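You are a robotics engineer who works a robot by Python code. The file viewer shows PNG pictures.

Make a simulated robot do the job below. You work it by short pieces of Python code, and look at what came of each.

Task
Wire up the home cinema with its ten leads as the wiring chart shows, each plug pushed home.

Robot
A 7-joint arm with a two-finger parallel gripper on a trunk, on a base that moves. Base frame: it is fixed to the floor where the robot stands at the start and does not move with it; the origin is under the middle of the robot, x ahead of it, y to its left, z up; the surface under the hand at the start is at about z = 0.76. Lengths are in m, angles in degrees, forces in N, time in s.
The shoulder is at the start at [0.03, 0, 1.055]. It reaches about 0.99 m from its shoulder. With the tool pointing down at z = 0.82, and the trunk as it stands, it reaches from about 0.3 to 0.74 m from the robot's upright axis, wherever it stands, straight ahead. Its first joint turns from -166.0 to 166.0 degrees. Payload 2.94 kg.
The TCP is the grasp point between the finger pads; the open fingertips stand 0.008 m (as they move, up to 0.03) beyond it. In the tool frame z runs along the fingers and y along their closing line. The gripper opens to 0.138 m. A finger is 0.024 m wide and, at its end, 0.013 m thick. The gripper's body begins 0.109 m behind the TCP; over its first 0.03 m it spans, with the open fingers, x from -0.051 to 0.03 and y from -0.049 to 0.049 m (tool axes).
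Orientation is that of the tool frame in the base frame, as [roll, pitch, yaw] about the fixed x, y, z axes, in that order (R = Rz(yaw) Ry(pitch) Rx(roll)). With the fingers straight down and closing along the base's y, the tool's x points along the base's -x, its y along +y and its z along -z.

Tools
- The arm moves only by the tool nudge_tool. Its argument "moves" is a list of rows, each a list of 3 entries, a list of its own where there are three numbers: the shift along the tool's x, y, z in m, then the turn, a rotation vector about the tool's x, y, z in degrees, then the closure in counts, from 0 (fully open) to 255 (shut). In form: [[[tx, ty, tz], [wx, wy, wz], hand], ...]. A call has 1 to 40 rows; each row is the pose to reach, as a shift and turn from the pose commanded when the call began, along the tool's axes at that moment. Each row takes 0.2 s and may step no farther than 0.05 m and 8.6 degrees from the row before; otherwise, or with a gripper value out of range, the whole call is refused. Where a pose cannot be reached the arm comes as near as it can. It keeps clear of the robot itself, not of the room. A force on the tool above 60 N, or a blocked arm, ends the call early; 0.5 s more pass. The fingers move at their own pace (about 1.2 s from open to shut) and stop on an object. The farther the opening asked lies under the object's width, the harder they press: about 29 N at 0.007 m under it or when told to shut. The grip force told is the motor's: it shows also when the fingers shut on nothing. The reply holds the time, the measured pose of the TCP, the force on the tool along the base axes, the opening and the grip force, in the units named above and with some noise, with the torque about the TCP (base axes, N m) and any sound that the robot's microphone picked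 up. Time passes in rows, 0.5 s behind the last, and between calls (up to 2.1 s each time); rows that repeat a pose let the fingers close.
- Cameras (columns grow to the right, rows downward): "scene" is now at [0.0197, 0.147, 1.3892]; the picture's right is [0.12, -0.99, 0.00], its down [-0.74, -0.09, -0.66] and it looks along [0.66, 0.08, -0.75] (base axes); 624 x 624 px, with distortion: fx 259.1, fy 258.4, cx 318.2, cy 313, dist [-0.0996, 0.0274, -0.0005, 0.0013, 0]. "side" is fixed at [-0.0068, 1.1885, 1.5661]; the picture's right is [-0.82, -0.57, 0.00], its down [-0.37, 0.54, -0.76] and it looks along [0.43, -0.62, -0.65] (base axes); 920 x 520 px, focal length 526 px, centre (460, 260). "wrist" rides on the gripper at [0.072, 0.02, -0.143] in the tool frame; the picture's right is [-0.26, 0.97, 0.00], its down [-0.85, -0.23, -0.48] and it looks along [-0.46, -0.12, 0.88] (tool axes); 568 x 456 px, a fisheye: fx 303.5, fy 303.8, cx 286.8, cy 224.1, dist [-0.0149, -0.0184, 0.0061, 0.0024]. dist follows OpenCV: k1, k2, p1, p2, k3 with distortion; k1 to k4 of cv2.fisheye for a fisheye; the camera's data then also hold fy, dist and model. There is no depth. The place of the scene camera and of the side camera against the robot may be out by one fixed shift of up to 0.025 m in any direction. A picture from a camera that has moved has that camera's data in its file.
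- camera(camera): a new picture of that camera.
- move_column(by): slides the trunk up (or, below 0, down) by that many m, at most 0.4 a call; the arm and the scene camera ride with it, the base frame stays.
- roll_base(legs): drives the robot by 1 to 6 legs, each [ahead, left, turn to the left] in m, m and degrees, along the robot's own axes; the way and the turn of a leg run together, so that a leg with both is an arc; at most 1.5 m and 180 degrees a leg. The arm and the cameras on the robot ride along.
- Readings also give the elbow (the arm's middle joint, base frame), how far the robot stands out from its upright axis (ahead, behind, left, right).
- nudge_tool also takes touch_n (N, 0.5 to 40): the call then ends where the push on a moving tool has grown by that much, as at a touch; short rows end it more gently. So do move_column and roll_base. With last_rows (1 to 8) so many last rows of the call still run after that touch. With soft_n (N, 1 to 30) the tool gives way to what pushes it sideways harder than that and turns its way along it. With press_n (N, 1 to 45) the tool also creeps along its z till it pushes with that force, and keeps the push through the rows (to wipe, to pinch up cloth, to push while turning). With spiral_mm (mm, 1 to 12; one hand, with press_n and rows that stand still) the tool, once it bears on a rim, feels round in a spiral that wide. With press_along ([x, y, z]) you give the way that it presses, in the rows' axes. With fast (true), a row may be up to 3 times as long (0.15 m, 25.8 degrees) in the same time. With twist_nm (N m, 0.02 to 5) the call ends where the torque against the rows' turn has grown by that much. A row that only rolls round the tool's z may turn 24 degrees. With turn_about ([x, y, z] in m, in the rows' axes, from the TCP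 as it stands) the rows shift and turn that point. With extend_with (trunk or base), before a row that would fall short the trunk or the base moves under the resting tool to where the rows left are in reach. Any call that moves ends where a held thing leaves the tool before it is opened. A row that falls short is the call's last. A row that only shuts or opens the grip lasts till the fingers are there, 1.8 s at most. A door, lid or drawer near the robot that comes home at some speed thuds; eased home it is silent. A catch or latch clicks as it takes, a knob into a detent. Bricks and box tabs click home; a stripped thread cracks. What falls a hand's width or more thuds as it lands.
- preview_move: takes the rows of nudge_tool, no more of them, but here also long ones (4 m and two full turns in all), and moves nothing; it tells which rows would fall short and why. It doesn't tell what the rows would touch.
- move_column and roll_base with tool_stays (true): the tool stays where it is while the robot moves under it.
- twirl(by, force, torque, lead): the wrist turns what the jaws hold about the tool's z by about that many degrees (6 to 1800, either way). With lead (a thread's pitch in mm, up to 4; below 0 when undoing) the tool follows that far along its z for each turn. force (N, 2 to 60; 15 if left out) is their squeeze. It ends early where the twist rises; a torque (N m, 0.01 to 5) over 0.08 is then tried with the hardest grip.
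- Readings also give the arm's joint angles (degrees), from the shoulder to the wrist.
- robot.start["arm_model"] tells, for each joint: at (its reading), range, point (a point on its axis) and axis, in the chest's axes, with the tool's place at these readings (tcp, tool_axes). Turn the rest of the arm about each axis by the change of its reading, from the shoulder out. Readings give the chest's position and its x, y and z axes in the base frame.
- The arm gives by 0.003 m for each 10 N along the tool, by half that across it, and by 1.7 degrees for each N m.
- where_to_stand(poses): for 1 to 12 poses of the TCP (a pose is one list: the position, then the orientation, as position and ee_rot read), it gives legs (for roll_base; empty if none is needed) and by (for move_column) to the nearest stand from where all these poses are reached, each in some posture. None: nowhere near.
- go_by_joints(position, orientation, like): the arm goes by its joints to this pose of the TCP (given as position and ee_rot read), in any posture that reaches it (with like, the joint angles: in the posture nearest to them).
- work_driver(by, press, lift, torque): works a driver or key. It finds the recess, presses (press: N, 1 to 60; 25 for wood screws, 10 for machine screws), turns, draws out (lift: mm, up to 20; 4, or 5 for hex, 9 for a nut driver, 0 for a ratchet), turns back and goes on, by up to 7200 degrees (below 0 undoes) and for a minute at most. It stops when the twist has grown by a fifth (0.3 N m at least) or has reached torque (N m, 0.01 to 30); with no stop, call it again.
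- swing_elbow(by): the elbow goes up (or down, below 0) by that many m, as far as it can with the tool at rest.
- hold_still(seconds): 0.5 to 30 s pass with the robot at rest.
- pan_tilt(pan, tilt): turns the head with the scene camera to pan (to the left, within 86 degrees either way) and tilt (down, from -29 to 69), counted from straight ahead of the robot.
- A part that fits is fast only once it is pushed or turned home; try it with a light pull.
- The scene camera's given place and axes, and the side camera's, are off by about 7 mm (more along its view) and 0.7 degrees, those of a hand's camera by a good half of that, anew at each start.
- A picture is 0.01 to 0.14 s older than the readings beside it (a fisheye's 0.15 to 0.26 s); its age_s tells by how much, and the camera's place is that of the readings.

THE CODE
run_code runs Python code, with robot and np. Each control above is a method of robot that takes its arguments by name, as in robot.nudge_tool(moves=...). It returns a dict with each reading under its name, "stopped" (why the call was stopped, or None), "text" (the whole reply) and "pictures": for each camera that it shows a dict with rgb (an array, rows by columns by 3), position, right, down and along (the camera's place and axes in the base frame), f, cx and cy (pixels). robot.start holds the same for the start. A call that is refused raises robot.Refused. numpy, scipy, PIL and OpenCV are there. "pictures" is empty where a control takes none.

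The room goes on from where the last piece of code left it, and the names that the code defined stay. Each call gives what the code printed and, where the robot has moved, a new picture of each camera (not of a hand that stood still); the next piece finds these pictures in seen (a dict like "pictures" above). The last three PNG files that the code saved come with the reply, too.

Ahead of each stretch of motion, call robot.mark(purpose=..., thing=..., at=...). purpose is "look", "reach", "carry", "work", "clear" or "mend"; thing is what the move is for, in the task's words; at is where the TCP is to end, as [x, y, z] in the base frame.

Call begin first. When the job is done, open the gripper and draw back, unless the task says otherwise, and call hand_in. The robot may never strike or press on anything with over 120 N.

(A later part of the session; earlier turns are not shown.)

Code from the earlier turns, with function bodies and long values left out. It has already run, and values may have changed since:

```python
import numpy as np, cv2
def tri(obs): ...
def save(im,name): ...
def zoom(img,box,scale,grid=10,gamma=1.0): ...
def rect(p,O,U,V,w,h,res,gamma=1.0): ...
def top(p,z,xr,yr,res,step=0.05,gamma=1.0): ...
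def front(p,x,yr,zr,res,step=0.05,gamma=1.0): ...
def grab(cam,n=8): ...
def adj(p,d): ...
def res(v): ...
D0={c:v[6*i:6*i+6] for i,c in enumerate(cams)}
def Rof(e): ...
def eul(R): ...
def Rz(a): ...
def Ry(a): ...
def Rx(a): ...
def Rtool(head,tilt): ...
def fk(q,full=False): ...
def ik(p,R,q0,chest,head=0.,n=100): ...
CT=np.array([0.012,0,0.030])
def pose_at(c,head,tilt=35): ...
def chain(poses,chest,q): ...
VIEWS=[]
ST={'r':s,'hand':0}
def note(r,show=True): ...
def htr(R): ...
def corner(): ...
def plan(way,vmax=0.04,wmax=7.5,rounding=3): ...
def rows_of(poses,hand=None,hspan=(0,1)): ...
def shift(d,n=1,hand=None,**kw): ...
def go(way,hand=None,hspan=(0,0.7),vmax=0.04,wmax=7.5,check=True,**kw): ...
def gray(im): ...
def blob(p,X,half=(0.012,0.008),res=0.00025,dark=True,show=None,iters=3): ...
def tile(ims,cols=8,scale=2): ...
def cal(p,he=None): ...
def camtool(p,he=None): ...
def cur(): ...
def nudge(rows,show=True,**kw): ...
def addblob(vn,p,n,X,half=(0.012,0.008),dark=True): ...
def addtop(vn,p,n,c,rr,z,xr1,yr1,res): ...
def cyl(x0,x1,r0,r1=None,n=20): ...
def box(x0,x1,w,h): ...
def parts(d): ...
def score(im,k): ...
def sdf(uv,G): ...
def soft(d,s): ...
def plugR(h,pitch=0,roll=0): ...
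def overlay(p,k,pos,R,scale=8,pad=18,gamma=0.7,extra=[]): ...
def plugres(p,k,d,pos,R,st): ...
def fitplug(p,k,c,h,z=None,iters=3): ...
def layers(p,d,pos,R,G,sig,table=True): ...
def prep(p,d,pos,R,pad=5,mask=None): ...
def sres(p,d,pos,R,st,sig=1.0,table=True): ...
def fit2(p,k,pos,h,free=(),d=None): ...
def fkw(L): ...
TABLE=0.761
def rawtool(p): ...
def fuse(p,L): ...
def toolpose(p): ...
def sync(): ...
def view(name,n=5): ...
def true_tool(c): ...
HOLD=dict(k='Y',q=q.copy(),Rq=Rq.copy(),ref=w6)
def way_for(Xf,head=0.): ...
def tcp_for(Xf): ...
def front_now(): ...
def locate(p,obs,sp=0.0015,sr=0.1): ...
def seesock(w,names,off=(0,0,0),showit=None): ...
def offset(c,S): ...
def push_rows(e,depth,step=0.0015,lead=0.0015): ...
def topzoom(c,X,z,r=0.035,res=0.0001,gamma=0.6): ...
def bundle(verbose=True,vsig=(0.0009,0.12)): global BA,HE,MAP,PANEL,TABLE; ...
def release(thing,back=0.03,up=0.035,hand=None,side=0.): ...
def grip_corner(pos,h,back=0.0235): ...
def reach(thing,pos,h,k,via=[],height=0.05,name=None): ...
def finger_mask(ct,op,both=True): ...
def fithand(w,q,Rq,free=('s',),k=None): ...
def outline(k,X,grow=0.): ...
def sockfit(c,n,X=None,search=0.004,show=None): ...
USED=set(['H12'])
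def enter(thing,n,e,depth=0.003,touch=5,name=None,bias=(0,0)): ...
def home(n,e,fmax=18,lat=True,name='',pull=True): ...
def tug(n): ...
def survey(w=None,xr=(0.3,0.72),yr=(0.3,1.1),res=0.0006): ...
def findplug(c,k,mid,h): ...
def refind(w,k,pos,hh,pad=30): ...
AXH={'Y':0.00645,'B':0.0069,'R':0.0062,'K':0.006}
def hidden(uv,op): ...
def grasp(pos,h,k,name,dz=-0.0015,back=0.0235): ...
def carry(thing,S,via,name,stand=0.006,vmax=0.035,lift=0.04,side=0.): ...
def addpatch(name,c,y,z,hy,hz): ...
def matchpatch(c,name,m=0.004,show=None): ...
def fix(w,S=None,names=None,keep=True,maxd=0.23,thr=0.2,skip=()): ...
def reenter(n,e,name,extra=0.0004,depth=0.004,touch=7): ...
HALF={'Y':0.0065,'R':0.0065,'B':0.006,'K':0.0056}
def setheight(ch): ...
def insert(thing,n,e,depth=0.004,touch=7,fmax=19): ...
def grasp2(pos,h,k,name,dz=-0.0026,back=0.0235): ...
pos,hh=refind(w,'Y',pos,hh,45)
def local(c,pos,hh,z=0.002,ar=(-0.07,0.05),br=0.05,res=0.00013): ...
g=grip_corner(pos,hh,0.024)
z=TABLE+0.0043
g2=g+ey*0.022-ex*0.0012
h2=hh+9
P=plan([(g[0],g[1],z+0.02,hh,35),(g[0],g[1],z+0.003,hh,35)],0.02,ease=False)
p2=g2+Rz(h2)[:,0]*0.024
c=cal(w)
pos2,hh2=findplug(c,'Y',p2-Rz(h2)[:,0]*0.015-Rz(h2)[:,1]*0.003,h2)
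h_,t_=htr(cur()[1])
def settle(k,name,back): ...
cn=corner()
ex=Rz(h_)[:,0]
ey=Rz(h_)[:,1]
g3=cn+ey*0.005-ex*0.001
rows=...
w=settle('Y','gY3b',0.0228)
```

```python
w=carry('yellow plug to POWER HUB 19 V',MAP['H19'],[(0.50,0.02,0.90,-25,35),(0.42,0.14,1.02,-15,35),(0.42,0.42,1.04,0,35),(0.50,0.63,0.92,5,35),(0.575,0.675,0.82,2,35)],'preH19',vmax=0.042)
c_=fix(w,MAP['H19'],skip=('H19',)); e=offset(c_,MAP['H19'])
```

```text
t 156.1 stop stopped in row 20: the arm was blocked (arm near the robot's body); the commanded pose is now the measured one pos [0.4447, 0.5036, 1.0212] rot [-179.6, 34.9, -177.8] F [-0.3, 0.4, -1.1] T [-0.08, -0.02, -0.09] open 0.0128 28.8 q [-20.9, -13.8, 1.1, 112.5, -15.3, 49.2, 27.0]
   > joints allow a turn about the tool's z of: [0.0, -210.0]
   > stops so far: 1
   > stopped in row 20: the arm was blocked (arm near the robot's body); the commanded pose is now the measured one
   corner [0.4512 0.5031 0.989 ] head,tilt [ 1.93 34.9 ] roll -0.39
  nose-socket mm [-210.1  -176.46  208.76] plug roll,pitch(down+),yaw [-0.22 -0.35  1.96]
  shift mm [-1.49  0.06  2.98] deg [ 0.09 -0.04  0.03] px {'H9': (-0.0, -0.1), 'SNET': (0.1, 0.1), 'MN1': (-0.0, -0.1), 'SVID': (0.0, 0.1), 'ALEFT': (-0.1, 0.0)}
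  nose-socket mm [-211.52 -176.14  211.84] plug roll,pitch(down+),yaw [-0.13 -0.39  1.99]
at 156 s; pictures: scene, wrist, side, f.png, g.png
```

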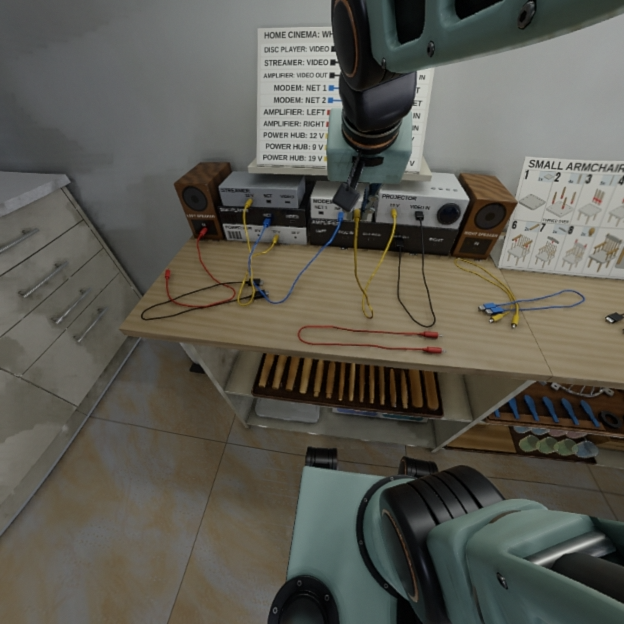

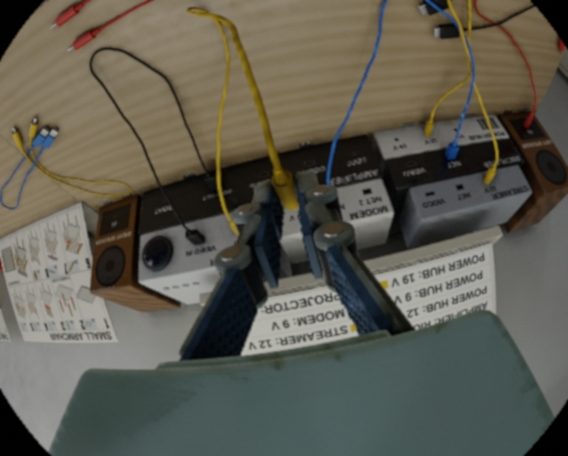

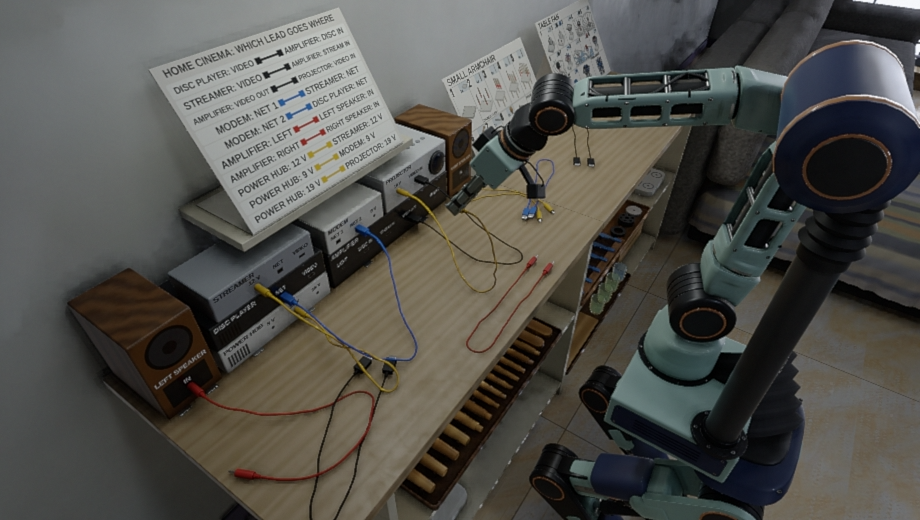

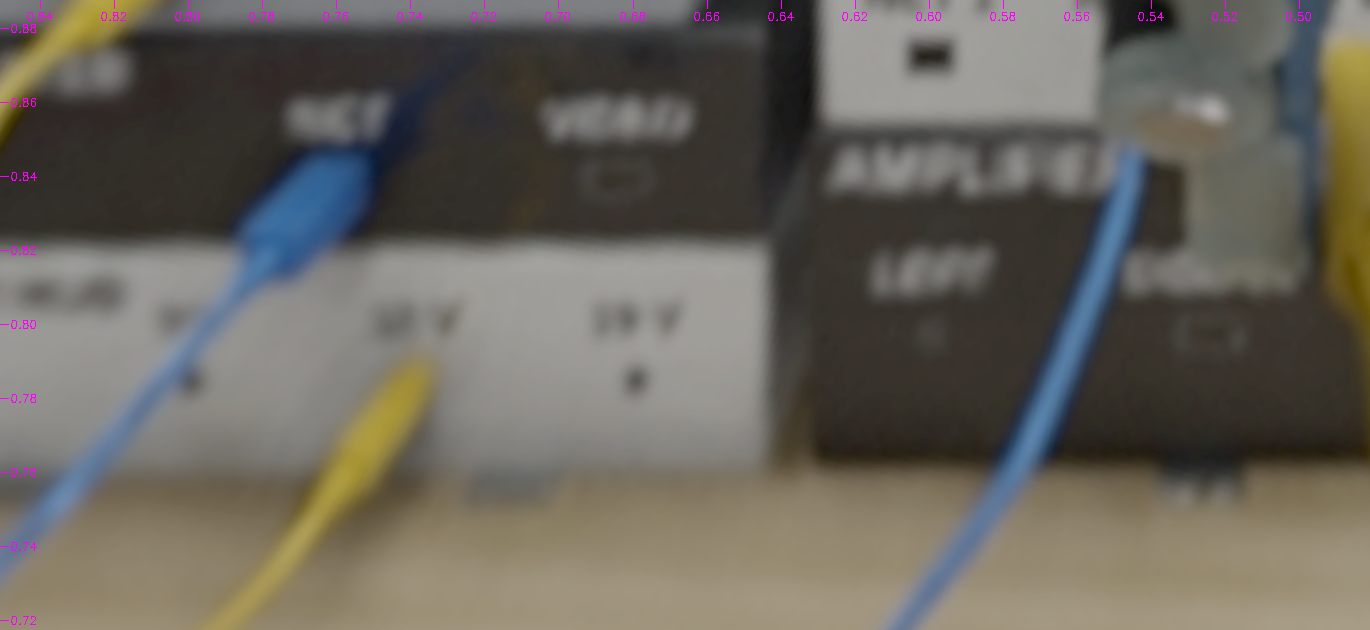

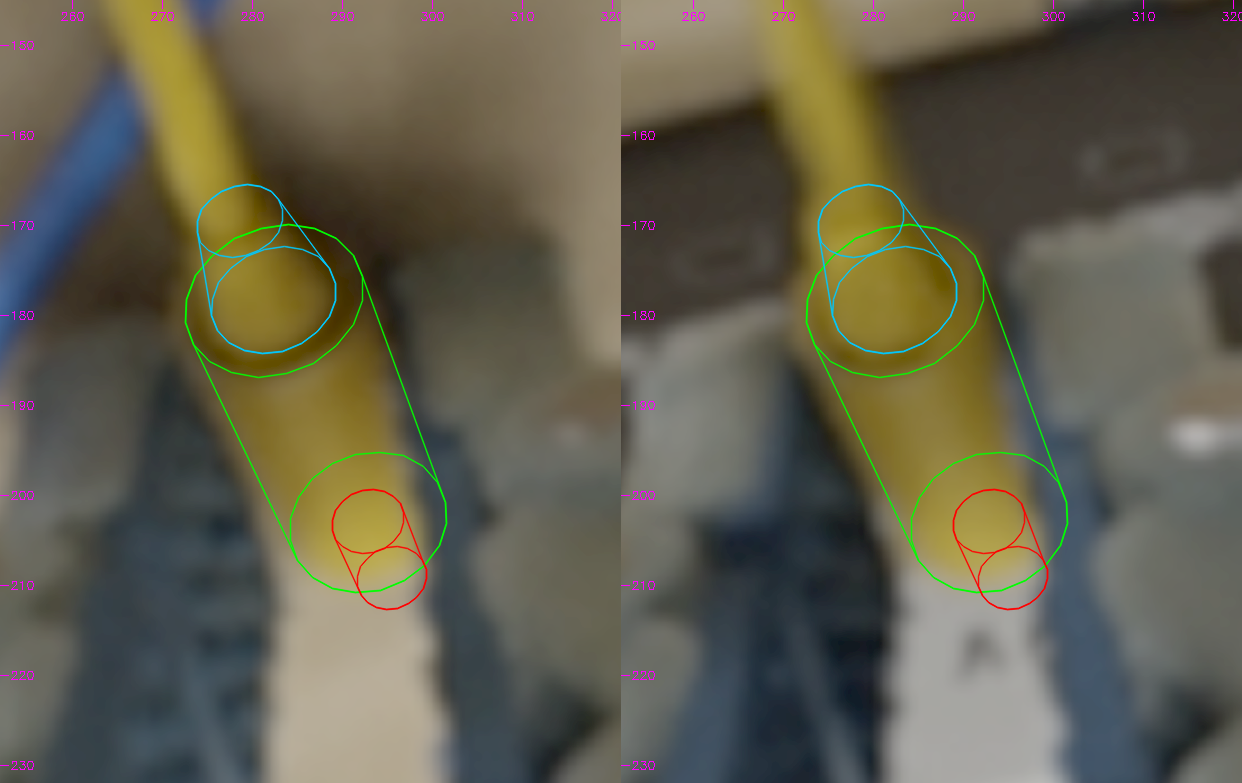

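```python
print(ST['r']['text'])
VIEWS.pop()
w=carry('yellow plug to POWER HUB 19 V',MAP['H19'],[(0.50,0.52,0.945,3,35),(0.54,0.63,0.87,4,35),(0.585,0.675,0.81,2,35)],'preH19b',vmax=0.035,lift=0)
c_=fix(w,MAP['H19'],skip=('H19',)); e=offset(c_,MAP['H19'])
```

```text
clock: 156.1
position: [0.4447, 0.5036, 1.0212]
ee_rot: [-179.6, 34.9, -177.8]
force: [-0.3, 0.4, -1.1]
torque: [-0.08, -0.02, -0.09]
opening: 0.0128
grip_force: 28.8
joint angles: [-20.9, -13.8, 1.1, 112.5, -15.3, 49.2, 27.0]
elbow: [-0.0394, 0.3681, 1.2616]
joints allow a turn about the tool's z of: [0.0, -210.0]
trunk travel left (down, up): [-0.125, 0.329]
robot x, y, heading: [-0.0163, 0.3838, 0.7]
stands out: [0.489, 0.283, 0.283, 0.283]
chest position: [-0.0176, 0.384, 0.9047]
chest axes: [[1.0, 0.0063, -0.0006], [-0.0063, 1.0, -0.0006], [0.0006, 0.0006, 1.0]]
head pan, tilt: [6.9, 48.4]
stops so far: 1
stopped in row 20: the arm was blocked (arm near the robot's body); the commanded pose is now the measured one
t 159.5 stop None pos [0.648, 0.6797, 0.813] rot [-179.6, 34.6, -179.7] F [0.0, -0.3, 0.4] T [0.01, 0.01, 0.04] open 0.0128 28.8 q [-30.7, 36.6, 0.9, 81.9, -32.1, 35.5, 53.6]
   > joints allow a turn about the tool's z of: [180.0, -240.0]
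   > stops so far: 1
   corner [0.6551 0.6798 0.7809] head,tilt [ 0.05 34.57] roll -0.34
  nose-socket mm [-6.11 -0.88  0.46] plug roll,pitch(down+),yaw [-0.18  0.01  0.05]
  shift mm [-1.19  0.44  0.08] deg [-0.19 -0.05 -0.01] px {'H9': (0.1, 0.1), 'M9': (-0.1, -0.2), 'ADISC': (-0.1, 0.1), 'ALEFT': (0.2, 0.1), 'grille': (-0.1, -0.4)}
  nose-socket mm [-7.21 -0.82  0.76] plug roll,pitch(down+),yaw [-0.37 -0.04  0.04]
at 160 s; pictures: scene, wrist, side, f.png, g.png
```

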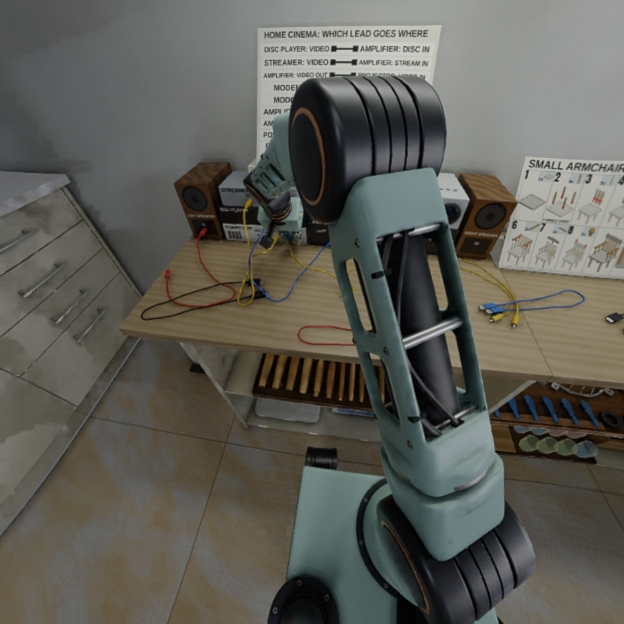

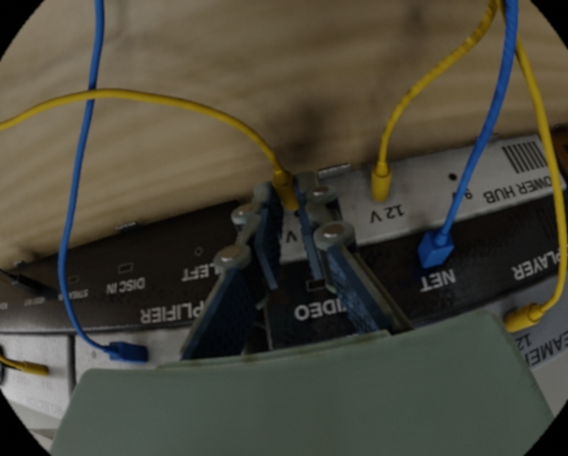

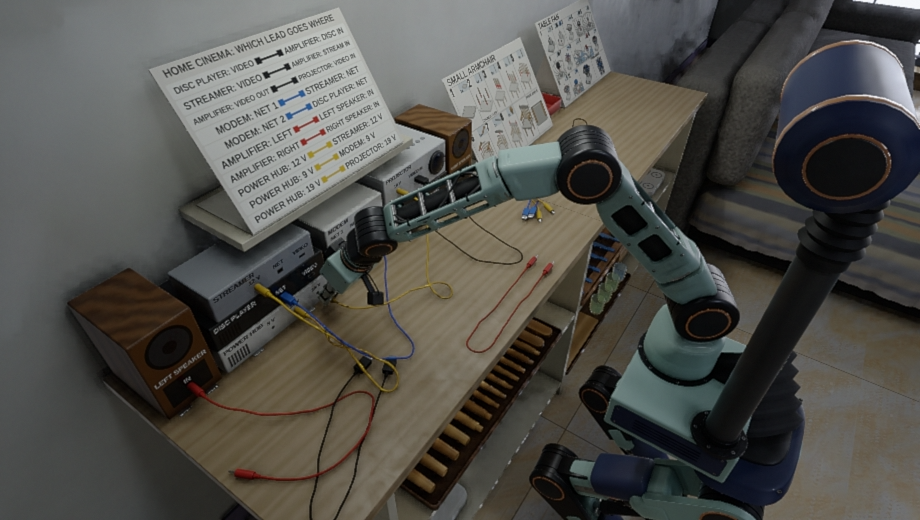

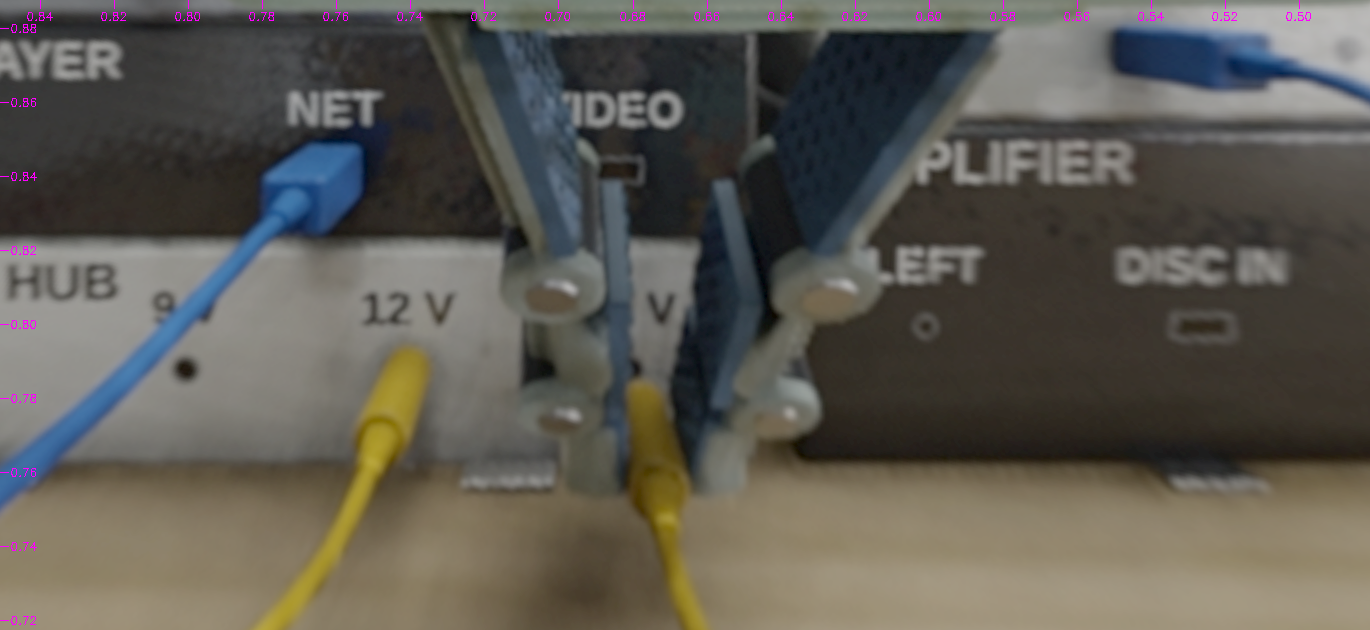

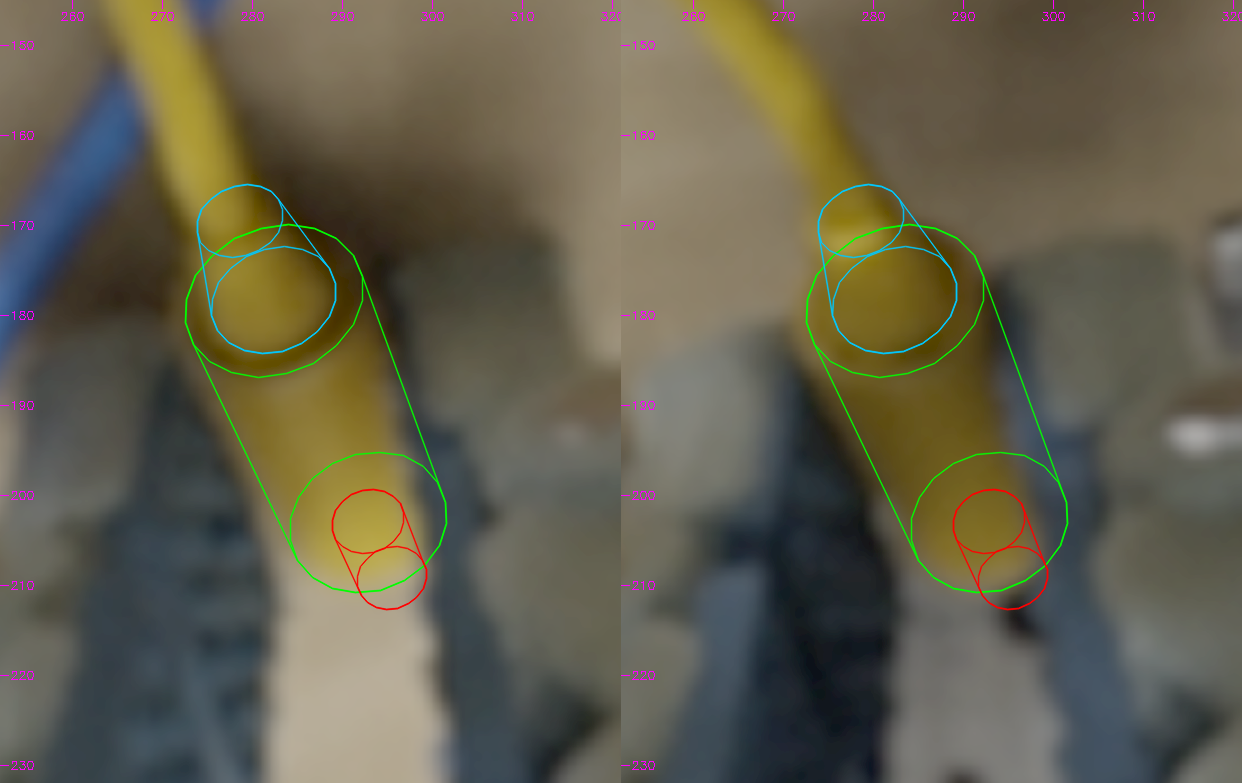

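```python
r,e=insert('push the yellow plug home in POWER HUB 19 V','H19',e+[0,0,-0.0002])
print(USED)
```

```text
t 160.9 stop None pos [0.657, 0.6816, 0.8122] rot [-179.5, 34.4, -179.8] F [-2.1, -0.9, -0.9] T [-0.02, 0.04, -0.05] open 0.0128 29.2 q [-30.0, 38.0, 1.3, 79.5, -31.5, 36.5, 52.4]
   > joints allow a turn about the tool's z of: [170.0, -240.0]
   > stops so far: 1
   corner [0.6642 0.68   0.7806] head,tilt [-0.09 34.47] roll -0.41
  shift mm [-0.16  1.25  0.13] deg [-0.22  0.   -0.04] px {'H9': (0.1, 0.3), 'ADISC': (-0.2, -0.0), 'ALEFT': (0.1, 0.0), 'grille': (-0.1, -0.2), 'POWER': (-0.0, -0.0)}
  nose-socket mm [ 2.88 -0.04  0.38] plug roll,pitch(down+),yaw [-0.48  0.11 -0.12]
t 162.5 stop None pos [0.6655, 0.6811, 0.8109] rot [-179.2, 33.6, -179.7] F [-18.6, -4.2, 2.3] T [-0.11, 0.37, -0.13] open 0.0128 28.6 q [-29.0, 39.8, 2.3, 76.1, -30.4, 38.7, 50.4]
   > joints allow a turn about the tool's z of: [170.0, -240.0]
   > heard: snap
   > stops so far: 1
   corner [0.6723 0.6814 0.7805] head,tilt [-0.16 33.64] roll -0.67
  shift mm [-0.49 -0.36  0.02] deg [-0.1  -0.12 -0.02] px {'H9': (0.1, 0.1), 'M9': (-0.2, -0.7), 'ADISC': (-0.0, 0.2), 'ALEFT': (0.1, 0.1), 'grille': (-0.1, -0.5)}
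  nose-socket mm [10.95 -0.06  0.01] plug roll,pitch(down+),yaw [-0.61  0.82 -0.2 ]
t 163.4 stop None pos [0.6649, 0.6814, 0.8112] rot [-179.6, 34.7, -179.8] F [3.9, -0.2, -1.3] T [0.01, -0.12, -0.04] open 0.0128 29.2 q [-29.8, 38.8, 1.2, 78.3, -31.4, 36.5, 52.0]
   > joints allow a turn about the tool's z of: [170.0, -240.0]
   > stops so far: 1
   corner [0.6727 0.6809 0.7794] head,tilt [-0.05 34.65] roll -0.33
  shift mm [-0.06 -0.07  0.75] deg [-0.25  0.02  0.15] px {'H9': (0.3, 0.1), 'M9': (0.1, -0.4), 'ADISC': (-0.3, 0.1), 'ALEFT': (0.0, 0.2), 'grille': (-0.2, -0.3)}
  nose-socket mm [11.42  0.07 -0.17] plug roll,pitch(down+),yaw [-0.41 -0.05  0.1 ]
{'DNET', 'P19', 'H12', 'AVOUT', 'MN2', 'H19', 'S12', 'PVID', 'LS'}
at 163 s; pictures: scene, wrist, side, g.png
```

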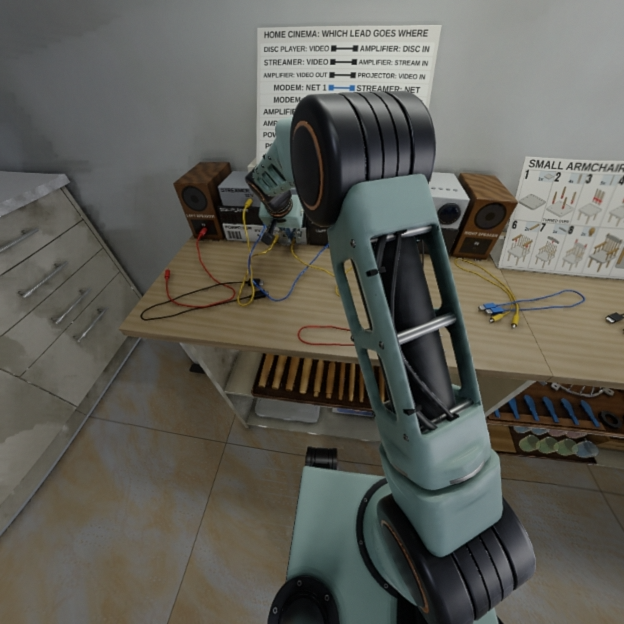

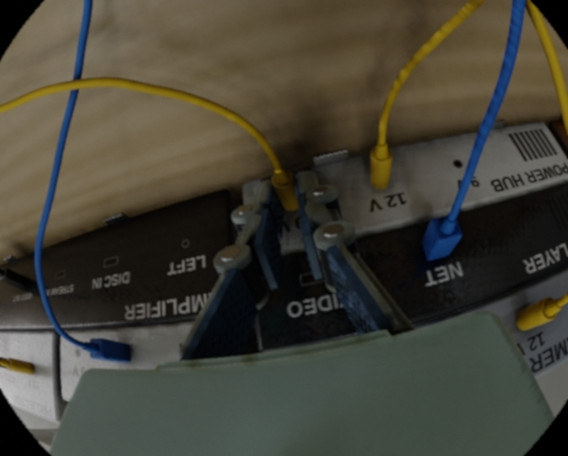

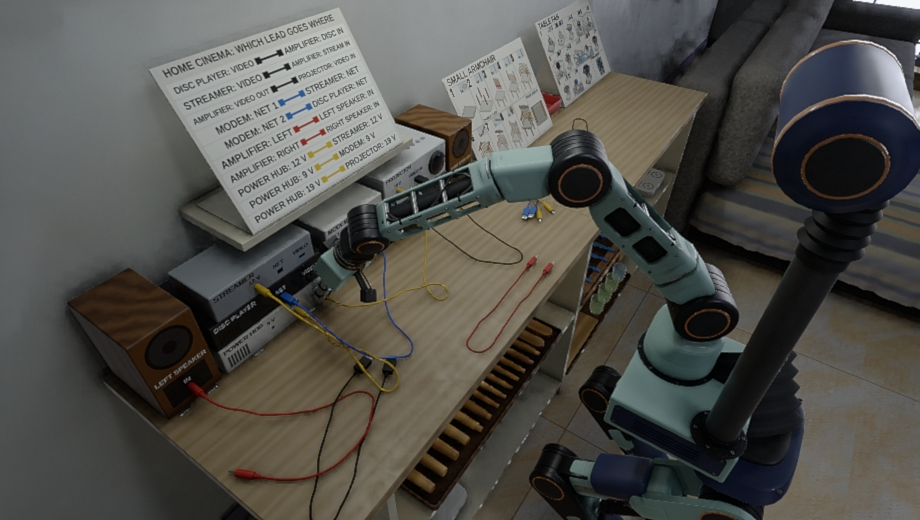

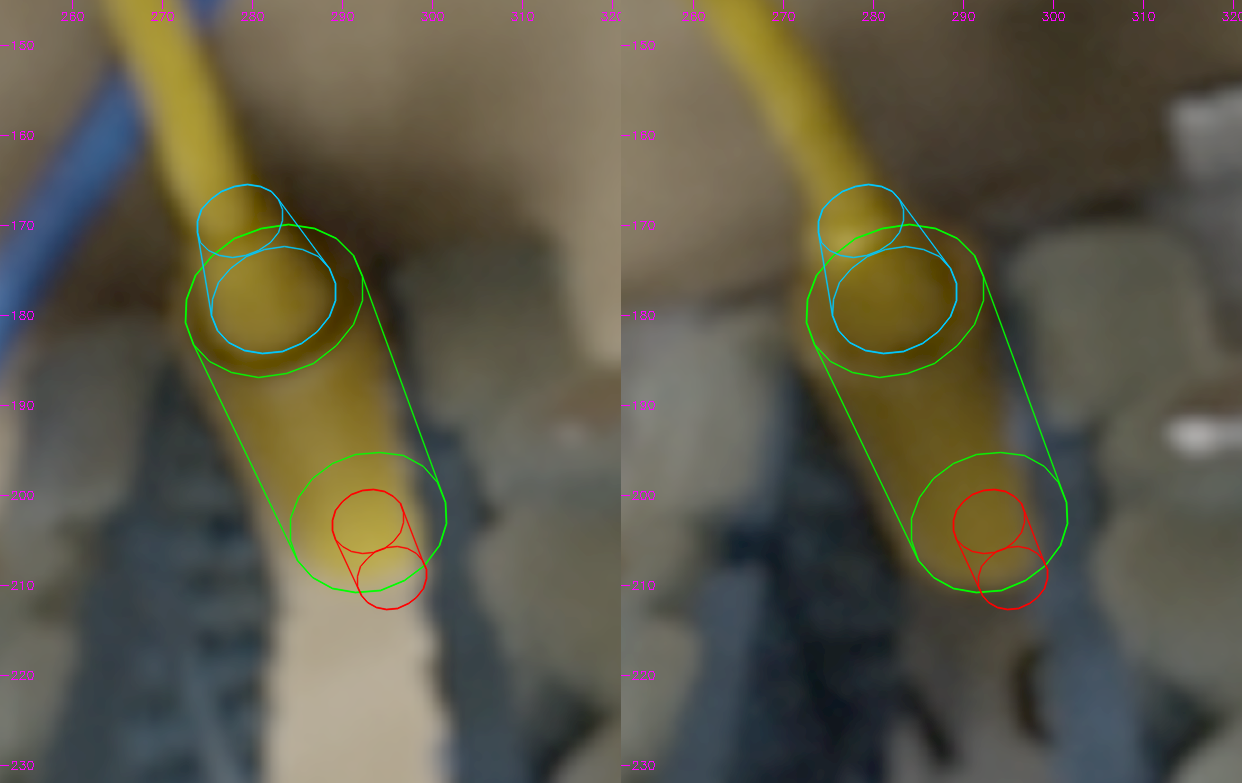

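```python
sd=adj(grab('side',6),D0['side']); sc=grab('scene',6)
save(top(sd,TABLE+0.004,(0.3,0.72),(0.42,1.1),0.0005,0.05,0.7),'a.png')
save(zoom(sd['rgb'],(315,315,425,415),11,10,0.65),'b.png')
save(zoom(sc['rgb'],(215,255,300,320),14,10,0.65),'c.png')
```

```text
at 163 s; pictures: a.png, b.png, c.png
```

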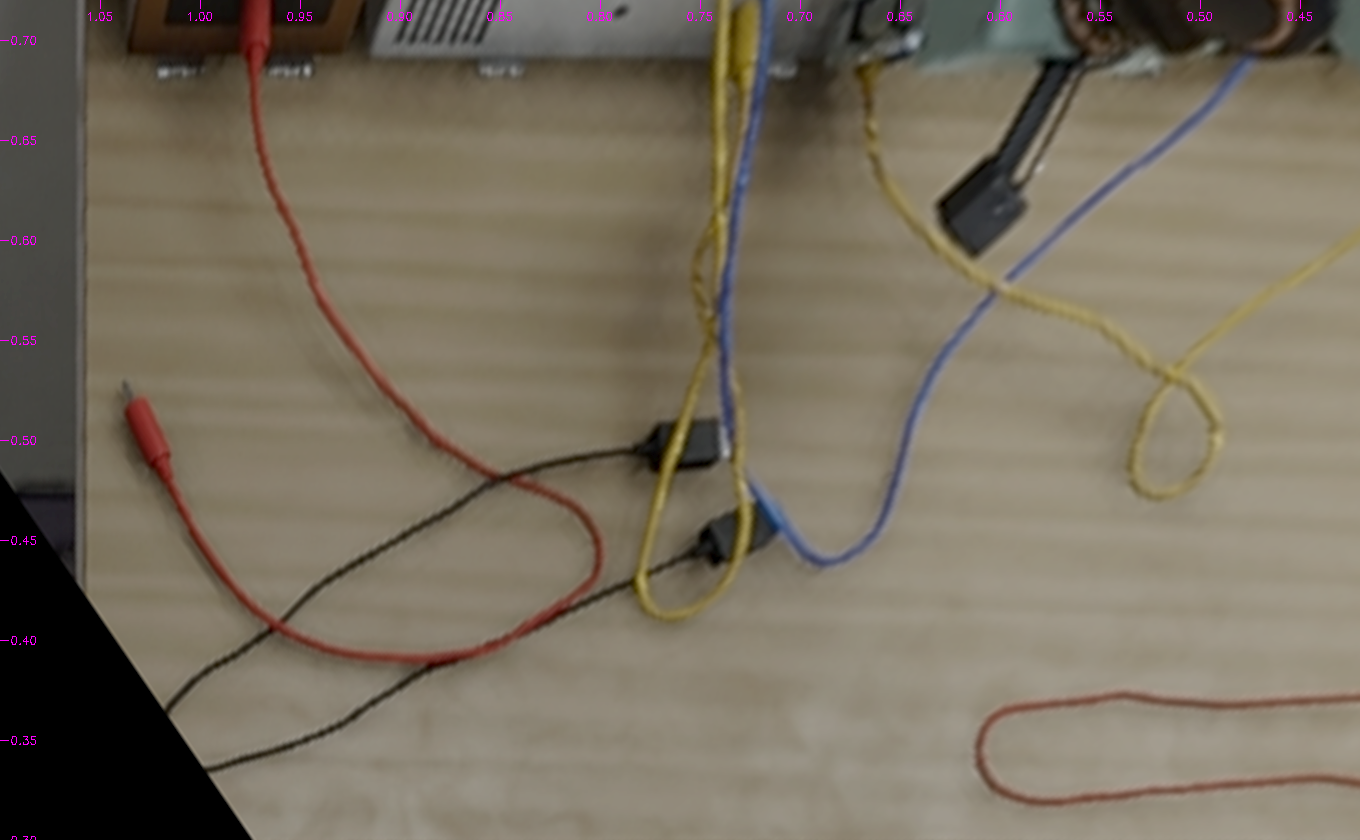

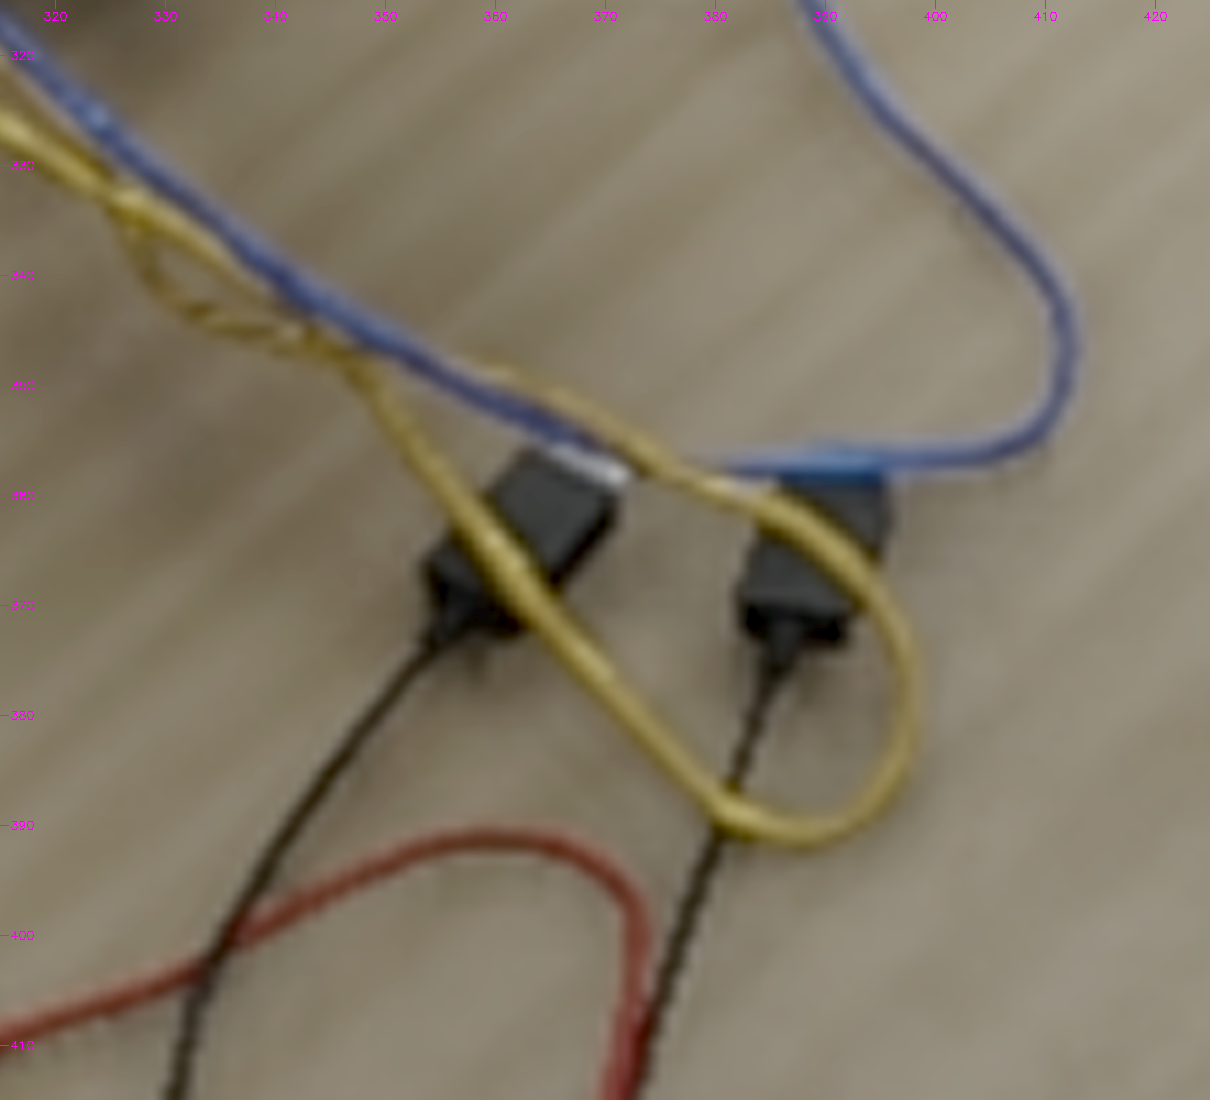

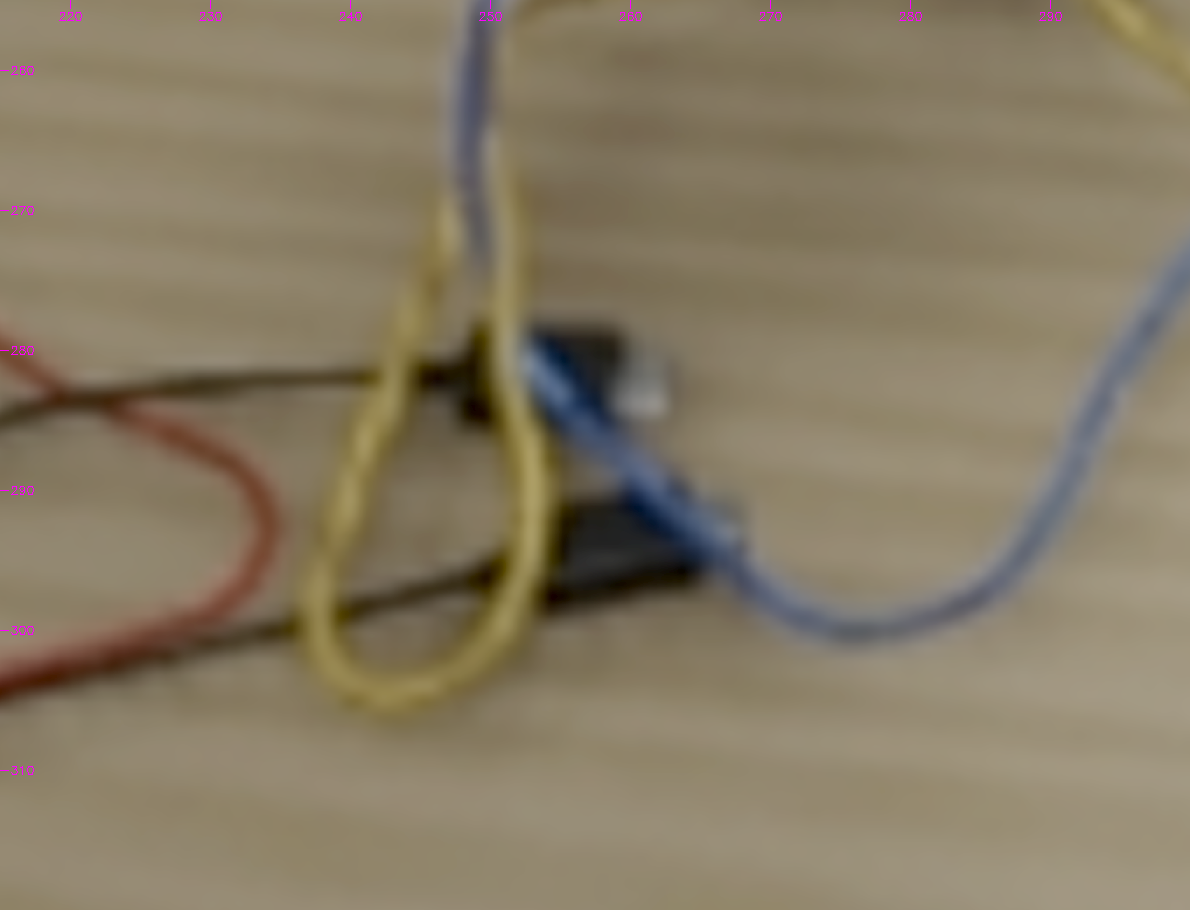

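```python
print(D0)
scn=adj(sc,D0['scene'])
a=top(sd,TABLE+0.004,(0.36,0.72),(0.55,1.06),0.0006,0.05,0.7); b=top(scn,TABLE+0.004,(0.36,0.72),(0.55,1.06),0.0006,0.05,0.7)
save(np.vstack([a,b]),'a.png')
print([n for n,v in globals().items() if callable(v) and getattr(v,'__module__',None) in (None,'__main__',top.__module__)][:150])
print(sd['position'],scn['position'])
```

```text
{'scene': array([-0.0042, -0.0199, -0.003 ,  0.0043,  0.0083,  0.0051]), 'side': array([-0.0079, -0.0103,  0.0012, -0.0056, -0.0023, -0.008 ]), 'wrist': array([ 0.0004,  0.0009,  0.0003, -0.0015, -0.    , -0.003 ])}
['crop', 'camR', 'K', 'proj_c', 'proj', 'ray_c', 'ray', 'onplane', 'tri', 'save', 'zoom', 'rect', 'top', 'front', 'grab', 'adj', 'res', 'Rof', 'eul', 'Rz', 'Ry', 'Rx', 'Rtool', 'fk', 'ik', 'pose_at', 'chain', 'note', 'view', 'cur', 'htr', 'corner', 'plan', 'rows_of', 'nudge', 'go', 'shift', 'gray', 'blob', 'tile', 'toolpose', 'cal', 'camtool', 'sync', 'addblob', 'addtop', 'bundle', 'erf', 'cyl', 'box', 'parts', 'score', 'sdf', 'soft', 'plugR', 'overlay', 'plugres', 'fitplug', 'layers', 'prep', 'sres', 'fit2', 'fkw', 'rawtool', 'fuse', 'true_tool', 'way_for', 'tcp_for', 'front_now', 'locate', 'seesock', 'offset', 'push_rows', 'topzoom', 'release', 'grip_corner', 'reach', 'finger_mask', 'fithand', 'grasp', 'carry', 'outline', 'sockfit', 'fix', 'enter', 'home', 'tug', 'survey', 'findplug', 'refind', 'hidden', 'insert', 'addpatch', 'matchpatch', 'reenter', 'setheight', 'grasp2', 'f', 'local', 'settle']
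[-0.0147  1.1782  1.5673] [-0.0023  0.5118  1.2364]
at 163 s; pictures: a.png
```

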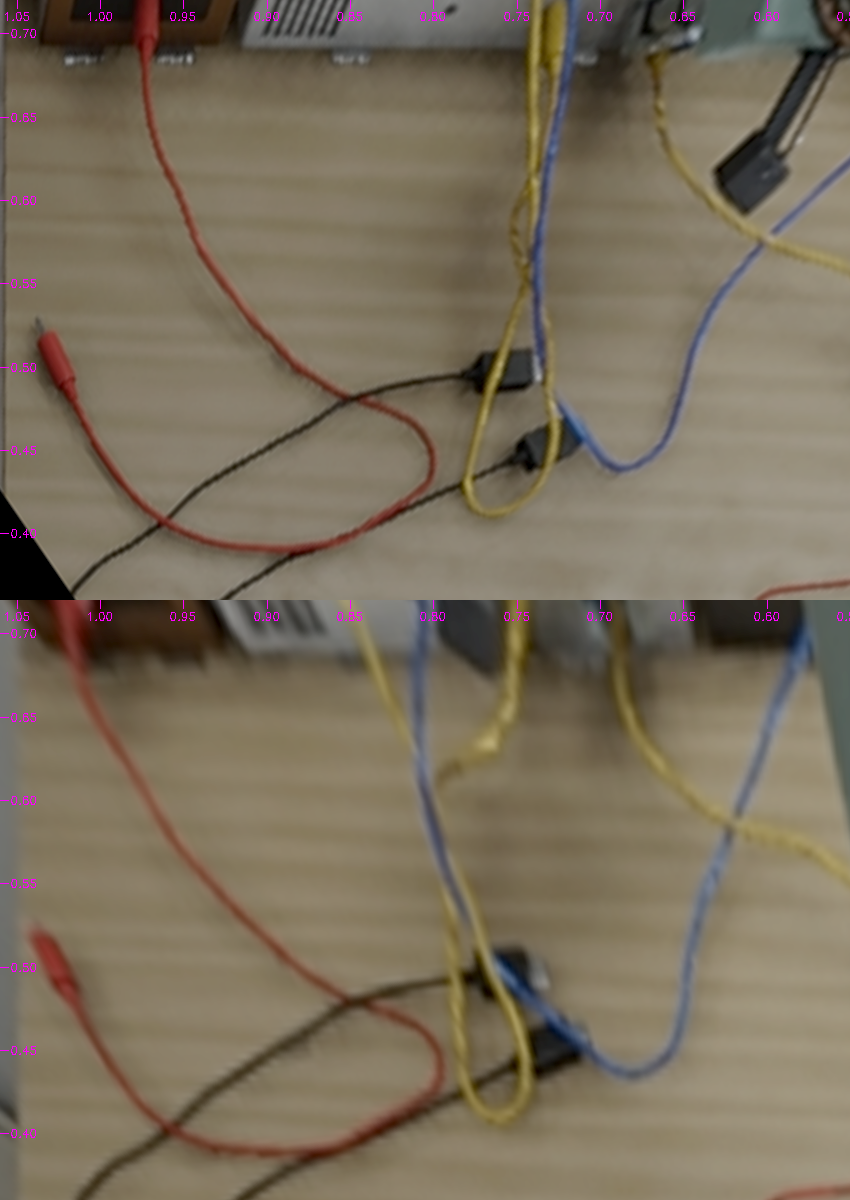

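```python
r=release('yellow plug in POWER HUB 19 V',back=0.03,up=0.035)
robot.mark(purpose='reach',thing='slack of the yellow lead that lies over the black plugs',at=[float(x) for x in pose_at([0.452,0.778,TABLE+0.008],0)[0]])
go([(0.57,0.69,0.865,0,35),(0.475,0.765,0.86,0,35),(0.452,0.778,0.815,0,35)],222)
w=view('preloop'); c=cal(w)
sd=adj(grab('side',4),D0['side'])
a=top(sd,TABLE+0.02,(0.38,0.6),(0.62,0.9),0.0004,0.02,0.7); b=top(c,TABLE+0.02,(0.38,0.6),(0.62,0.9),0.0004,0.02,0.7)
save(np.hstack([a,b]),'a.png'); print(c['position'])
```

```text
t 165.5 stop None pos [0.6306, 0.6826, 0.8467] rot [179.7, 34.6, 179.9] F [-0.1, 0.4, -0.8] T [-0.01, -0.03, 0.0] open 0.0255 0.0 q [-31.4, 32.1, 1.3, 83.7, -31.0, 38.0, 53.0]
   > joints allow a turn about the tool's z of: [180.0, -240.0]
   > stops so far: 1
   corner [0.6371 0.6822 0.8143] head,tilt [ 0.01 34.71] roll 0.16
t 167.8 stop None pos [0.4468, 0.7785, 0.8492] rot [179.6, 34.7, 179.8] F [0.0, 0.3, -0.5] T [0.03, -0.01, 0.0] open 0.0175 0.1 q [-53.5, 21.9, 1.0, 99.5, -41.8, 44.8, 81.6]
   > joints allow a turn about the tool's z of: [170.0, -270.0]
   > stops so far: 1
   corner [0.4534 0.7793 0.8172] head,tilt [ 0.   34.78] roll 0.23
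[0.3023 0.7983 0.9294]
at 168 s; pictures: scene, wrist, side, a.png
```

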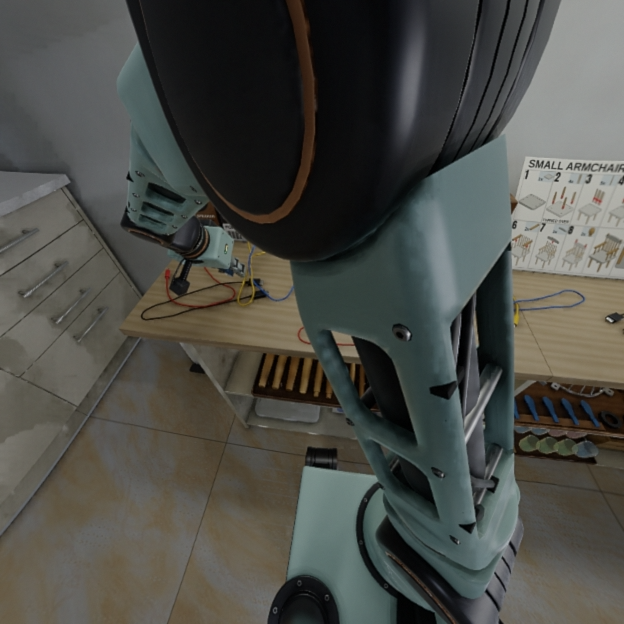

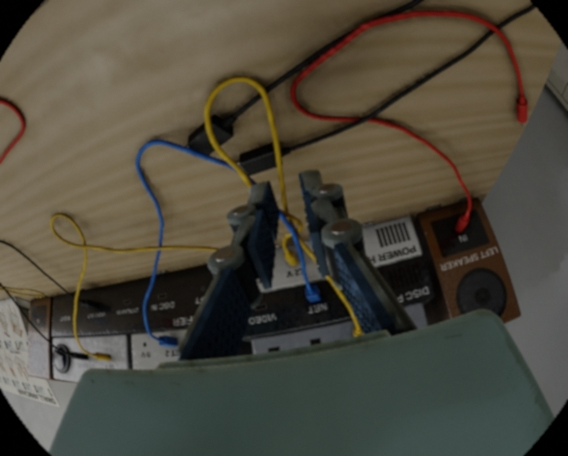

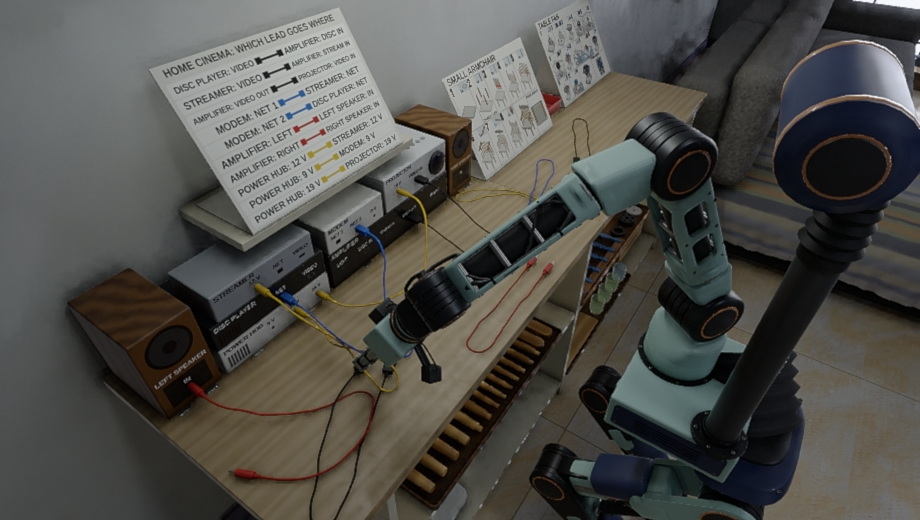

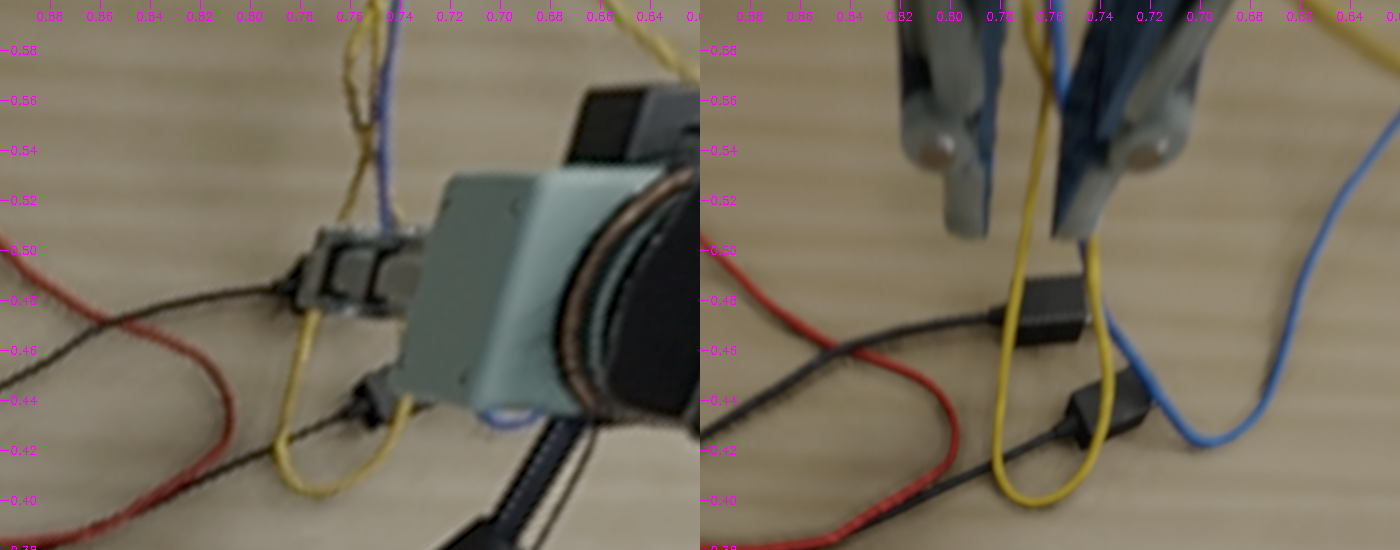

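```python
rows=rows_of(plan([(0.452,0.7775,TABLE+0.004,0,35)],0.025)); rows.append([rows[-1][0],rows[-1][1],255])
r=nudge(rows); w=view('pinchloop',2); save(zoom(w['rgb'],(200,60,380,260),4,20,0.7),'b.png')
assert 0.001<r['opening']<0.007
robot.mark(purpose='carry',thing='slack of the yellow lead, laid aside to uncover the black plugs',at=[float(x) for x in pose_at([0.487,0.64,TABLE+0.01],22)[0]])
r=go([(0.457,0.775,0.812,0,35),(0.463,0.70,0.822,10,35),(0.487,0.64,0.805,22,35),(0.487,0.64,TABLE+0.010,22,35)],vmax=0.03)
w=view('laidloop',2); survey(w,(0.36,0.72),(0.45,1.06))
```

```text
t 170.2 stop None pos [0.4458, 0.7755, 0.7957] rot [-179.8, 35.2, -180.0] F [-0.1, -0.2, -0.1] T [0.0, 0.01, 0.01] open 0.0023 28.8 q [-55.7, 25.8, -1.6, 103.6, -47.3, 38.9, 89.5]
   > joints allow a turn about the tool's z of: [170.0, -270.0]
   > stops so far: 1
   corner [0.4524 0.7756 0.7635] head,tilt [-0.12 35.16] roll -0.20
t 172.6 stop None pos [0.4855, 0.6396, 0.8043] rot [179.7, 35.8, -157.7] F [5.6, 7.0, 3.5] T [0.15, -0.23, 0.14] open 0.0028 30.2 q [-28.1, 12.0, 2.2, 123.2, -27.9, 10.5, 34.1]
   > joints allow a turn about the tool's z of: [230.0, -240.0]
   > stops so far: 1
   corner [0.4921 0.6423 0.7725] head,tilt [22.43 35.75] roll 0.28
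at 173 s; pictures: scene, wrist, side, b.png, a.png
```

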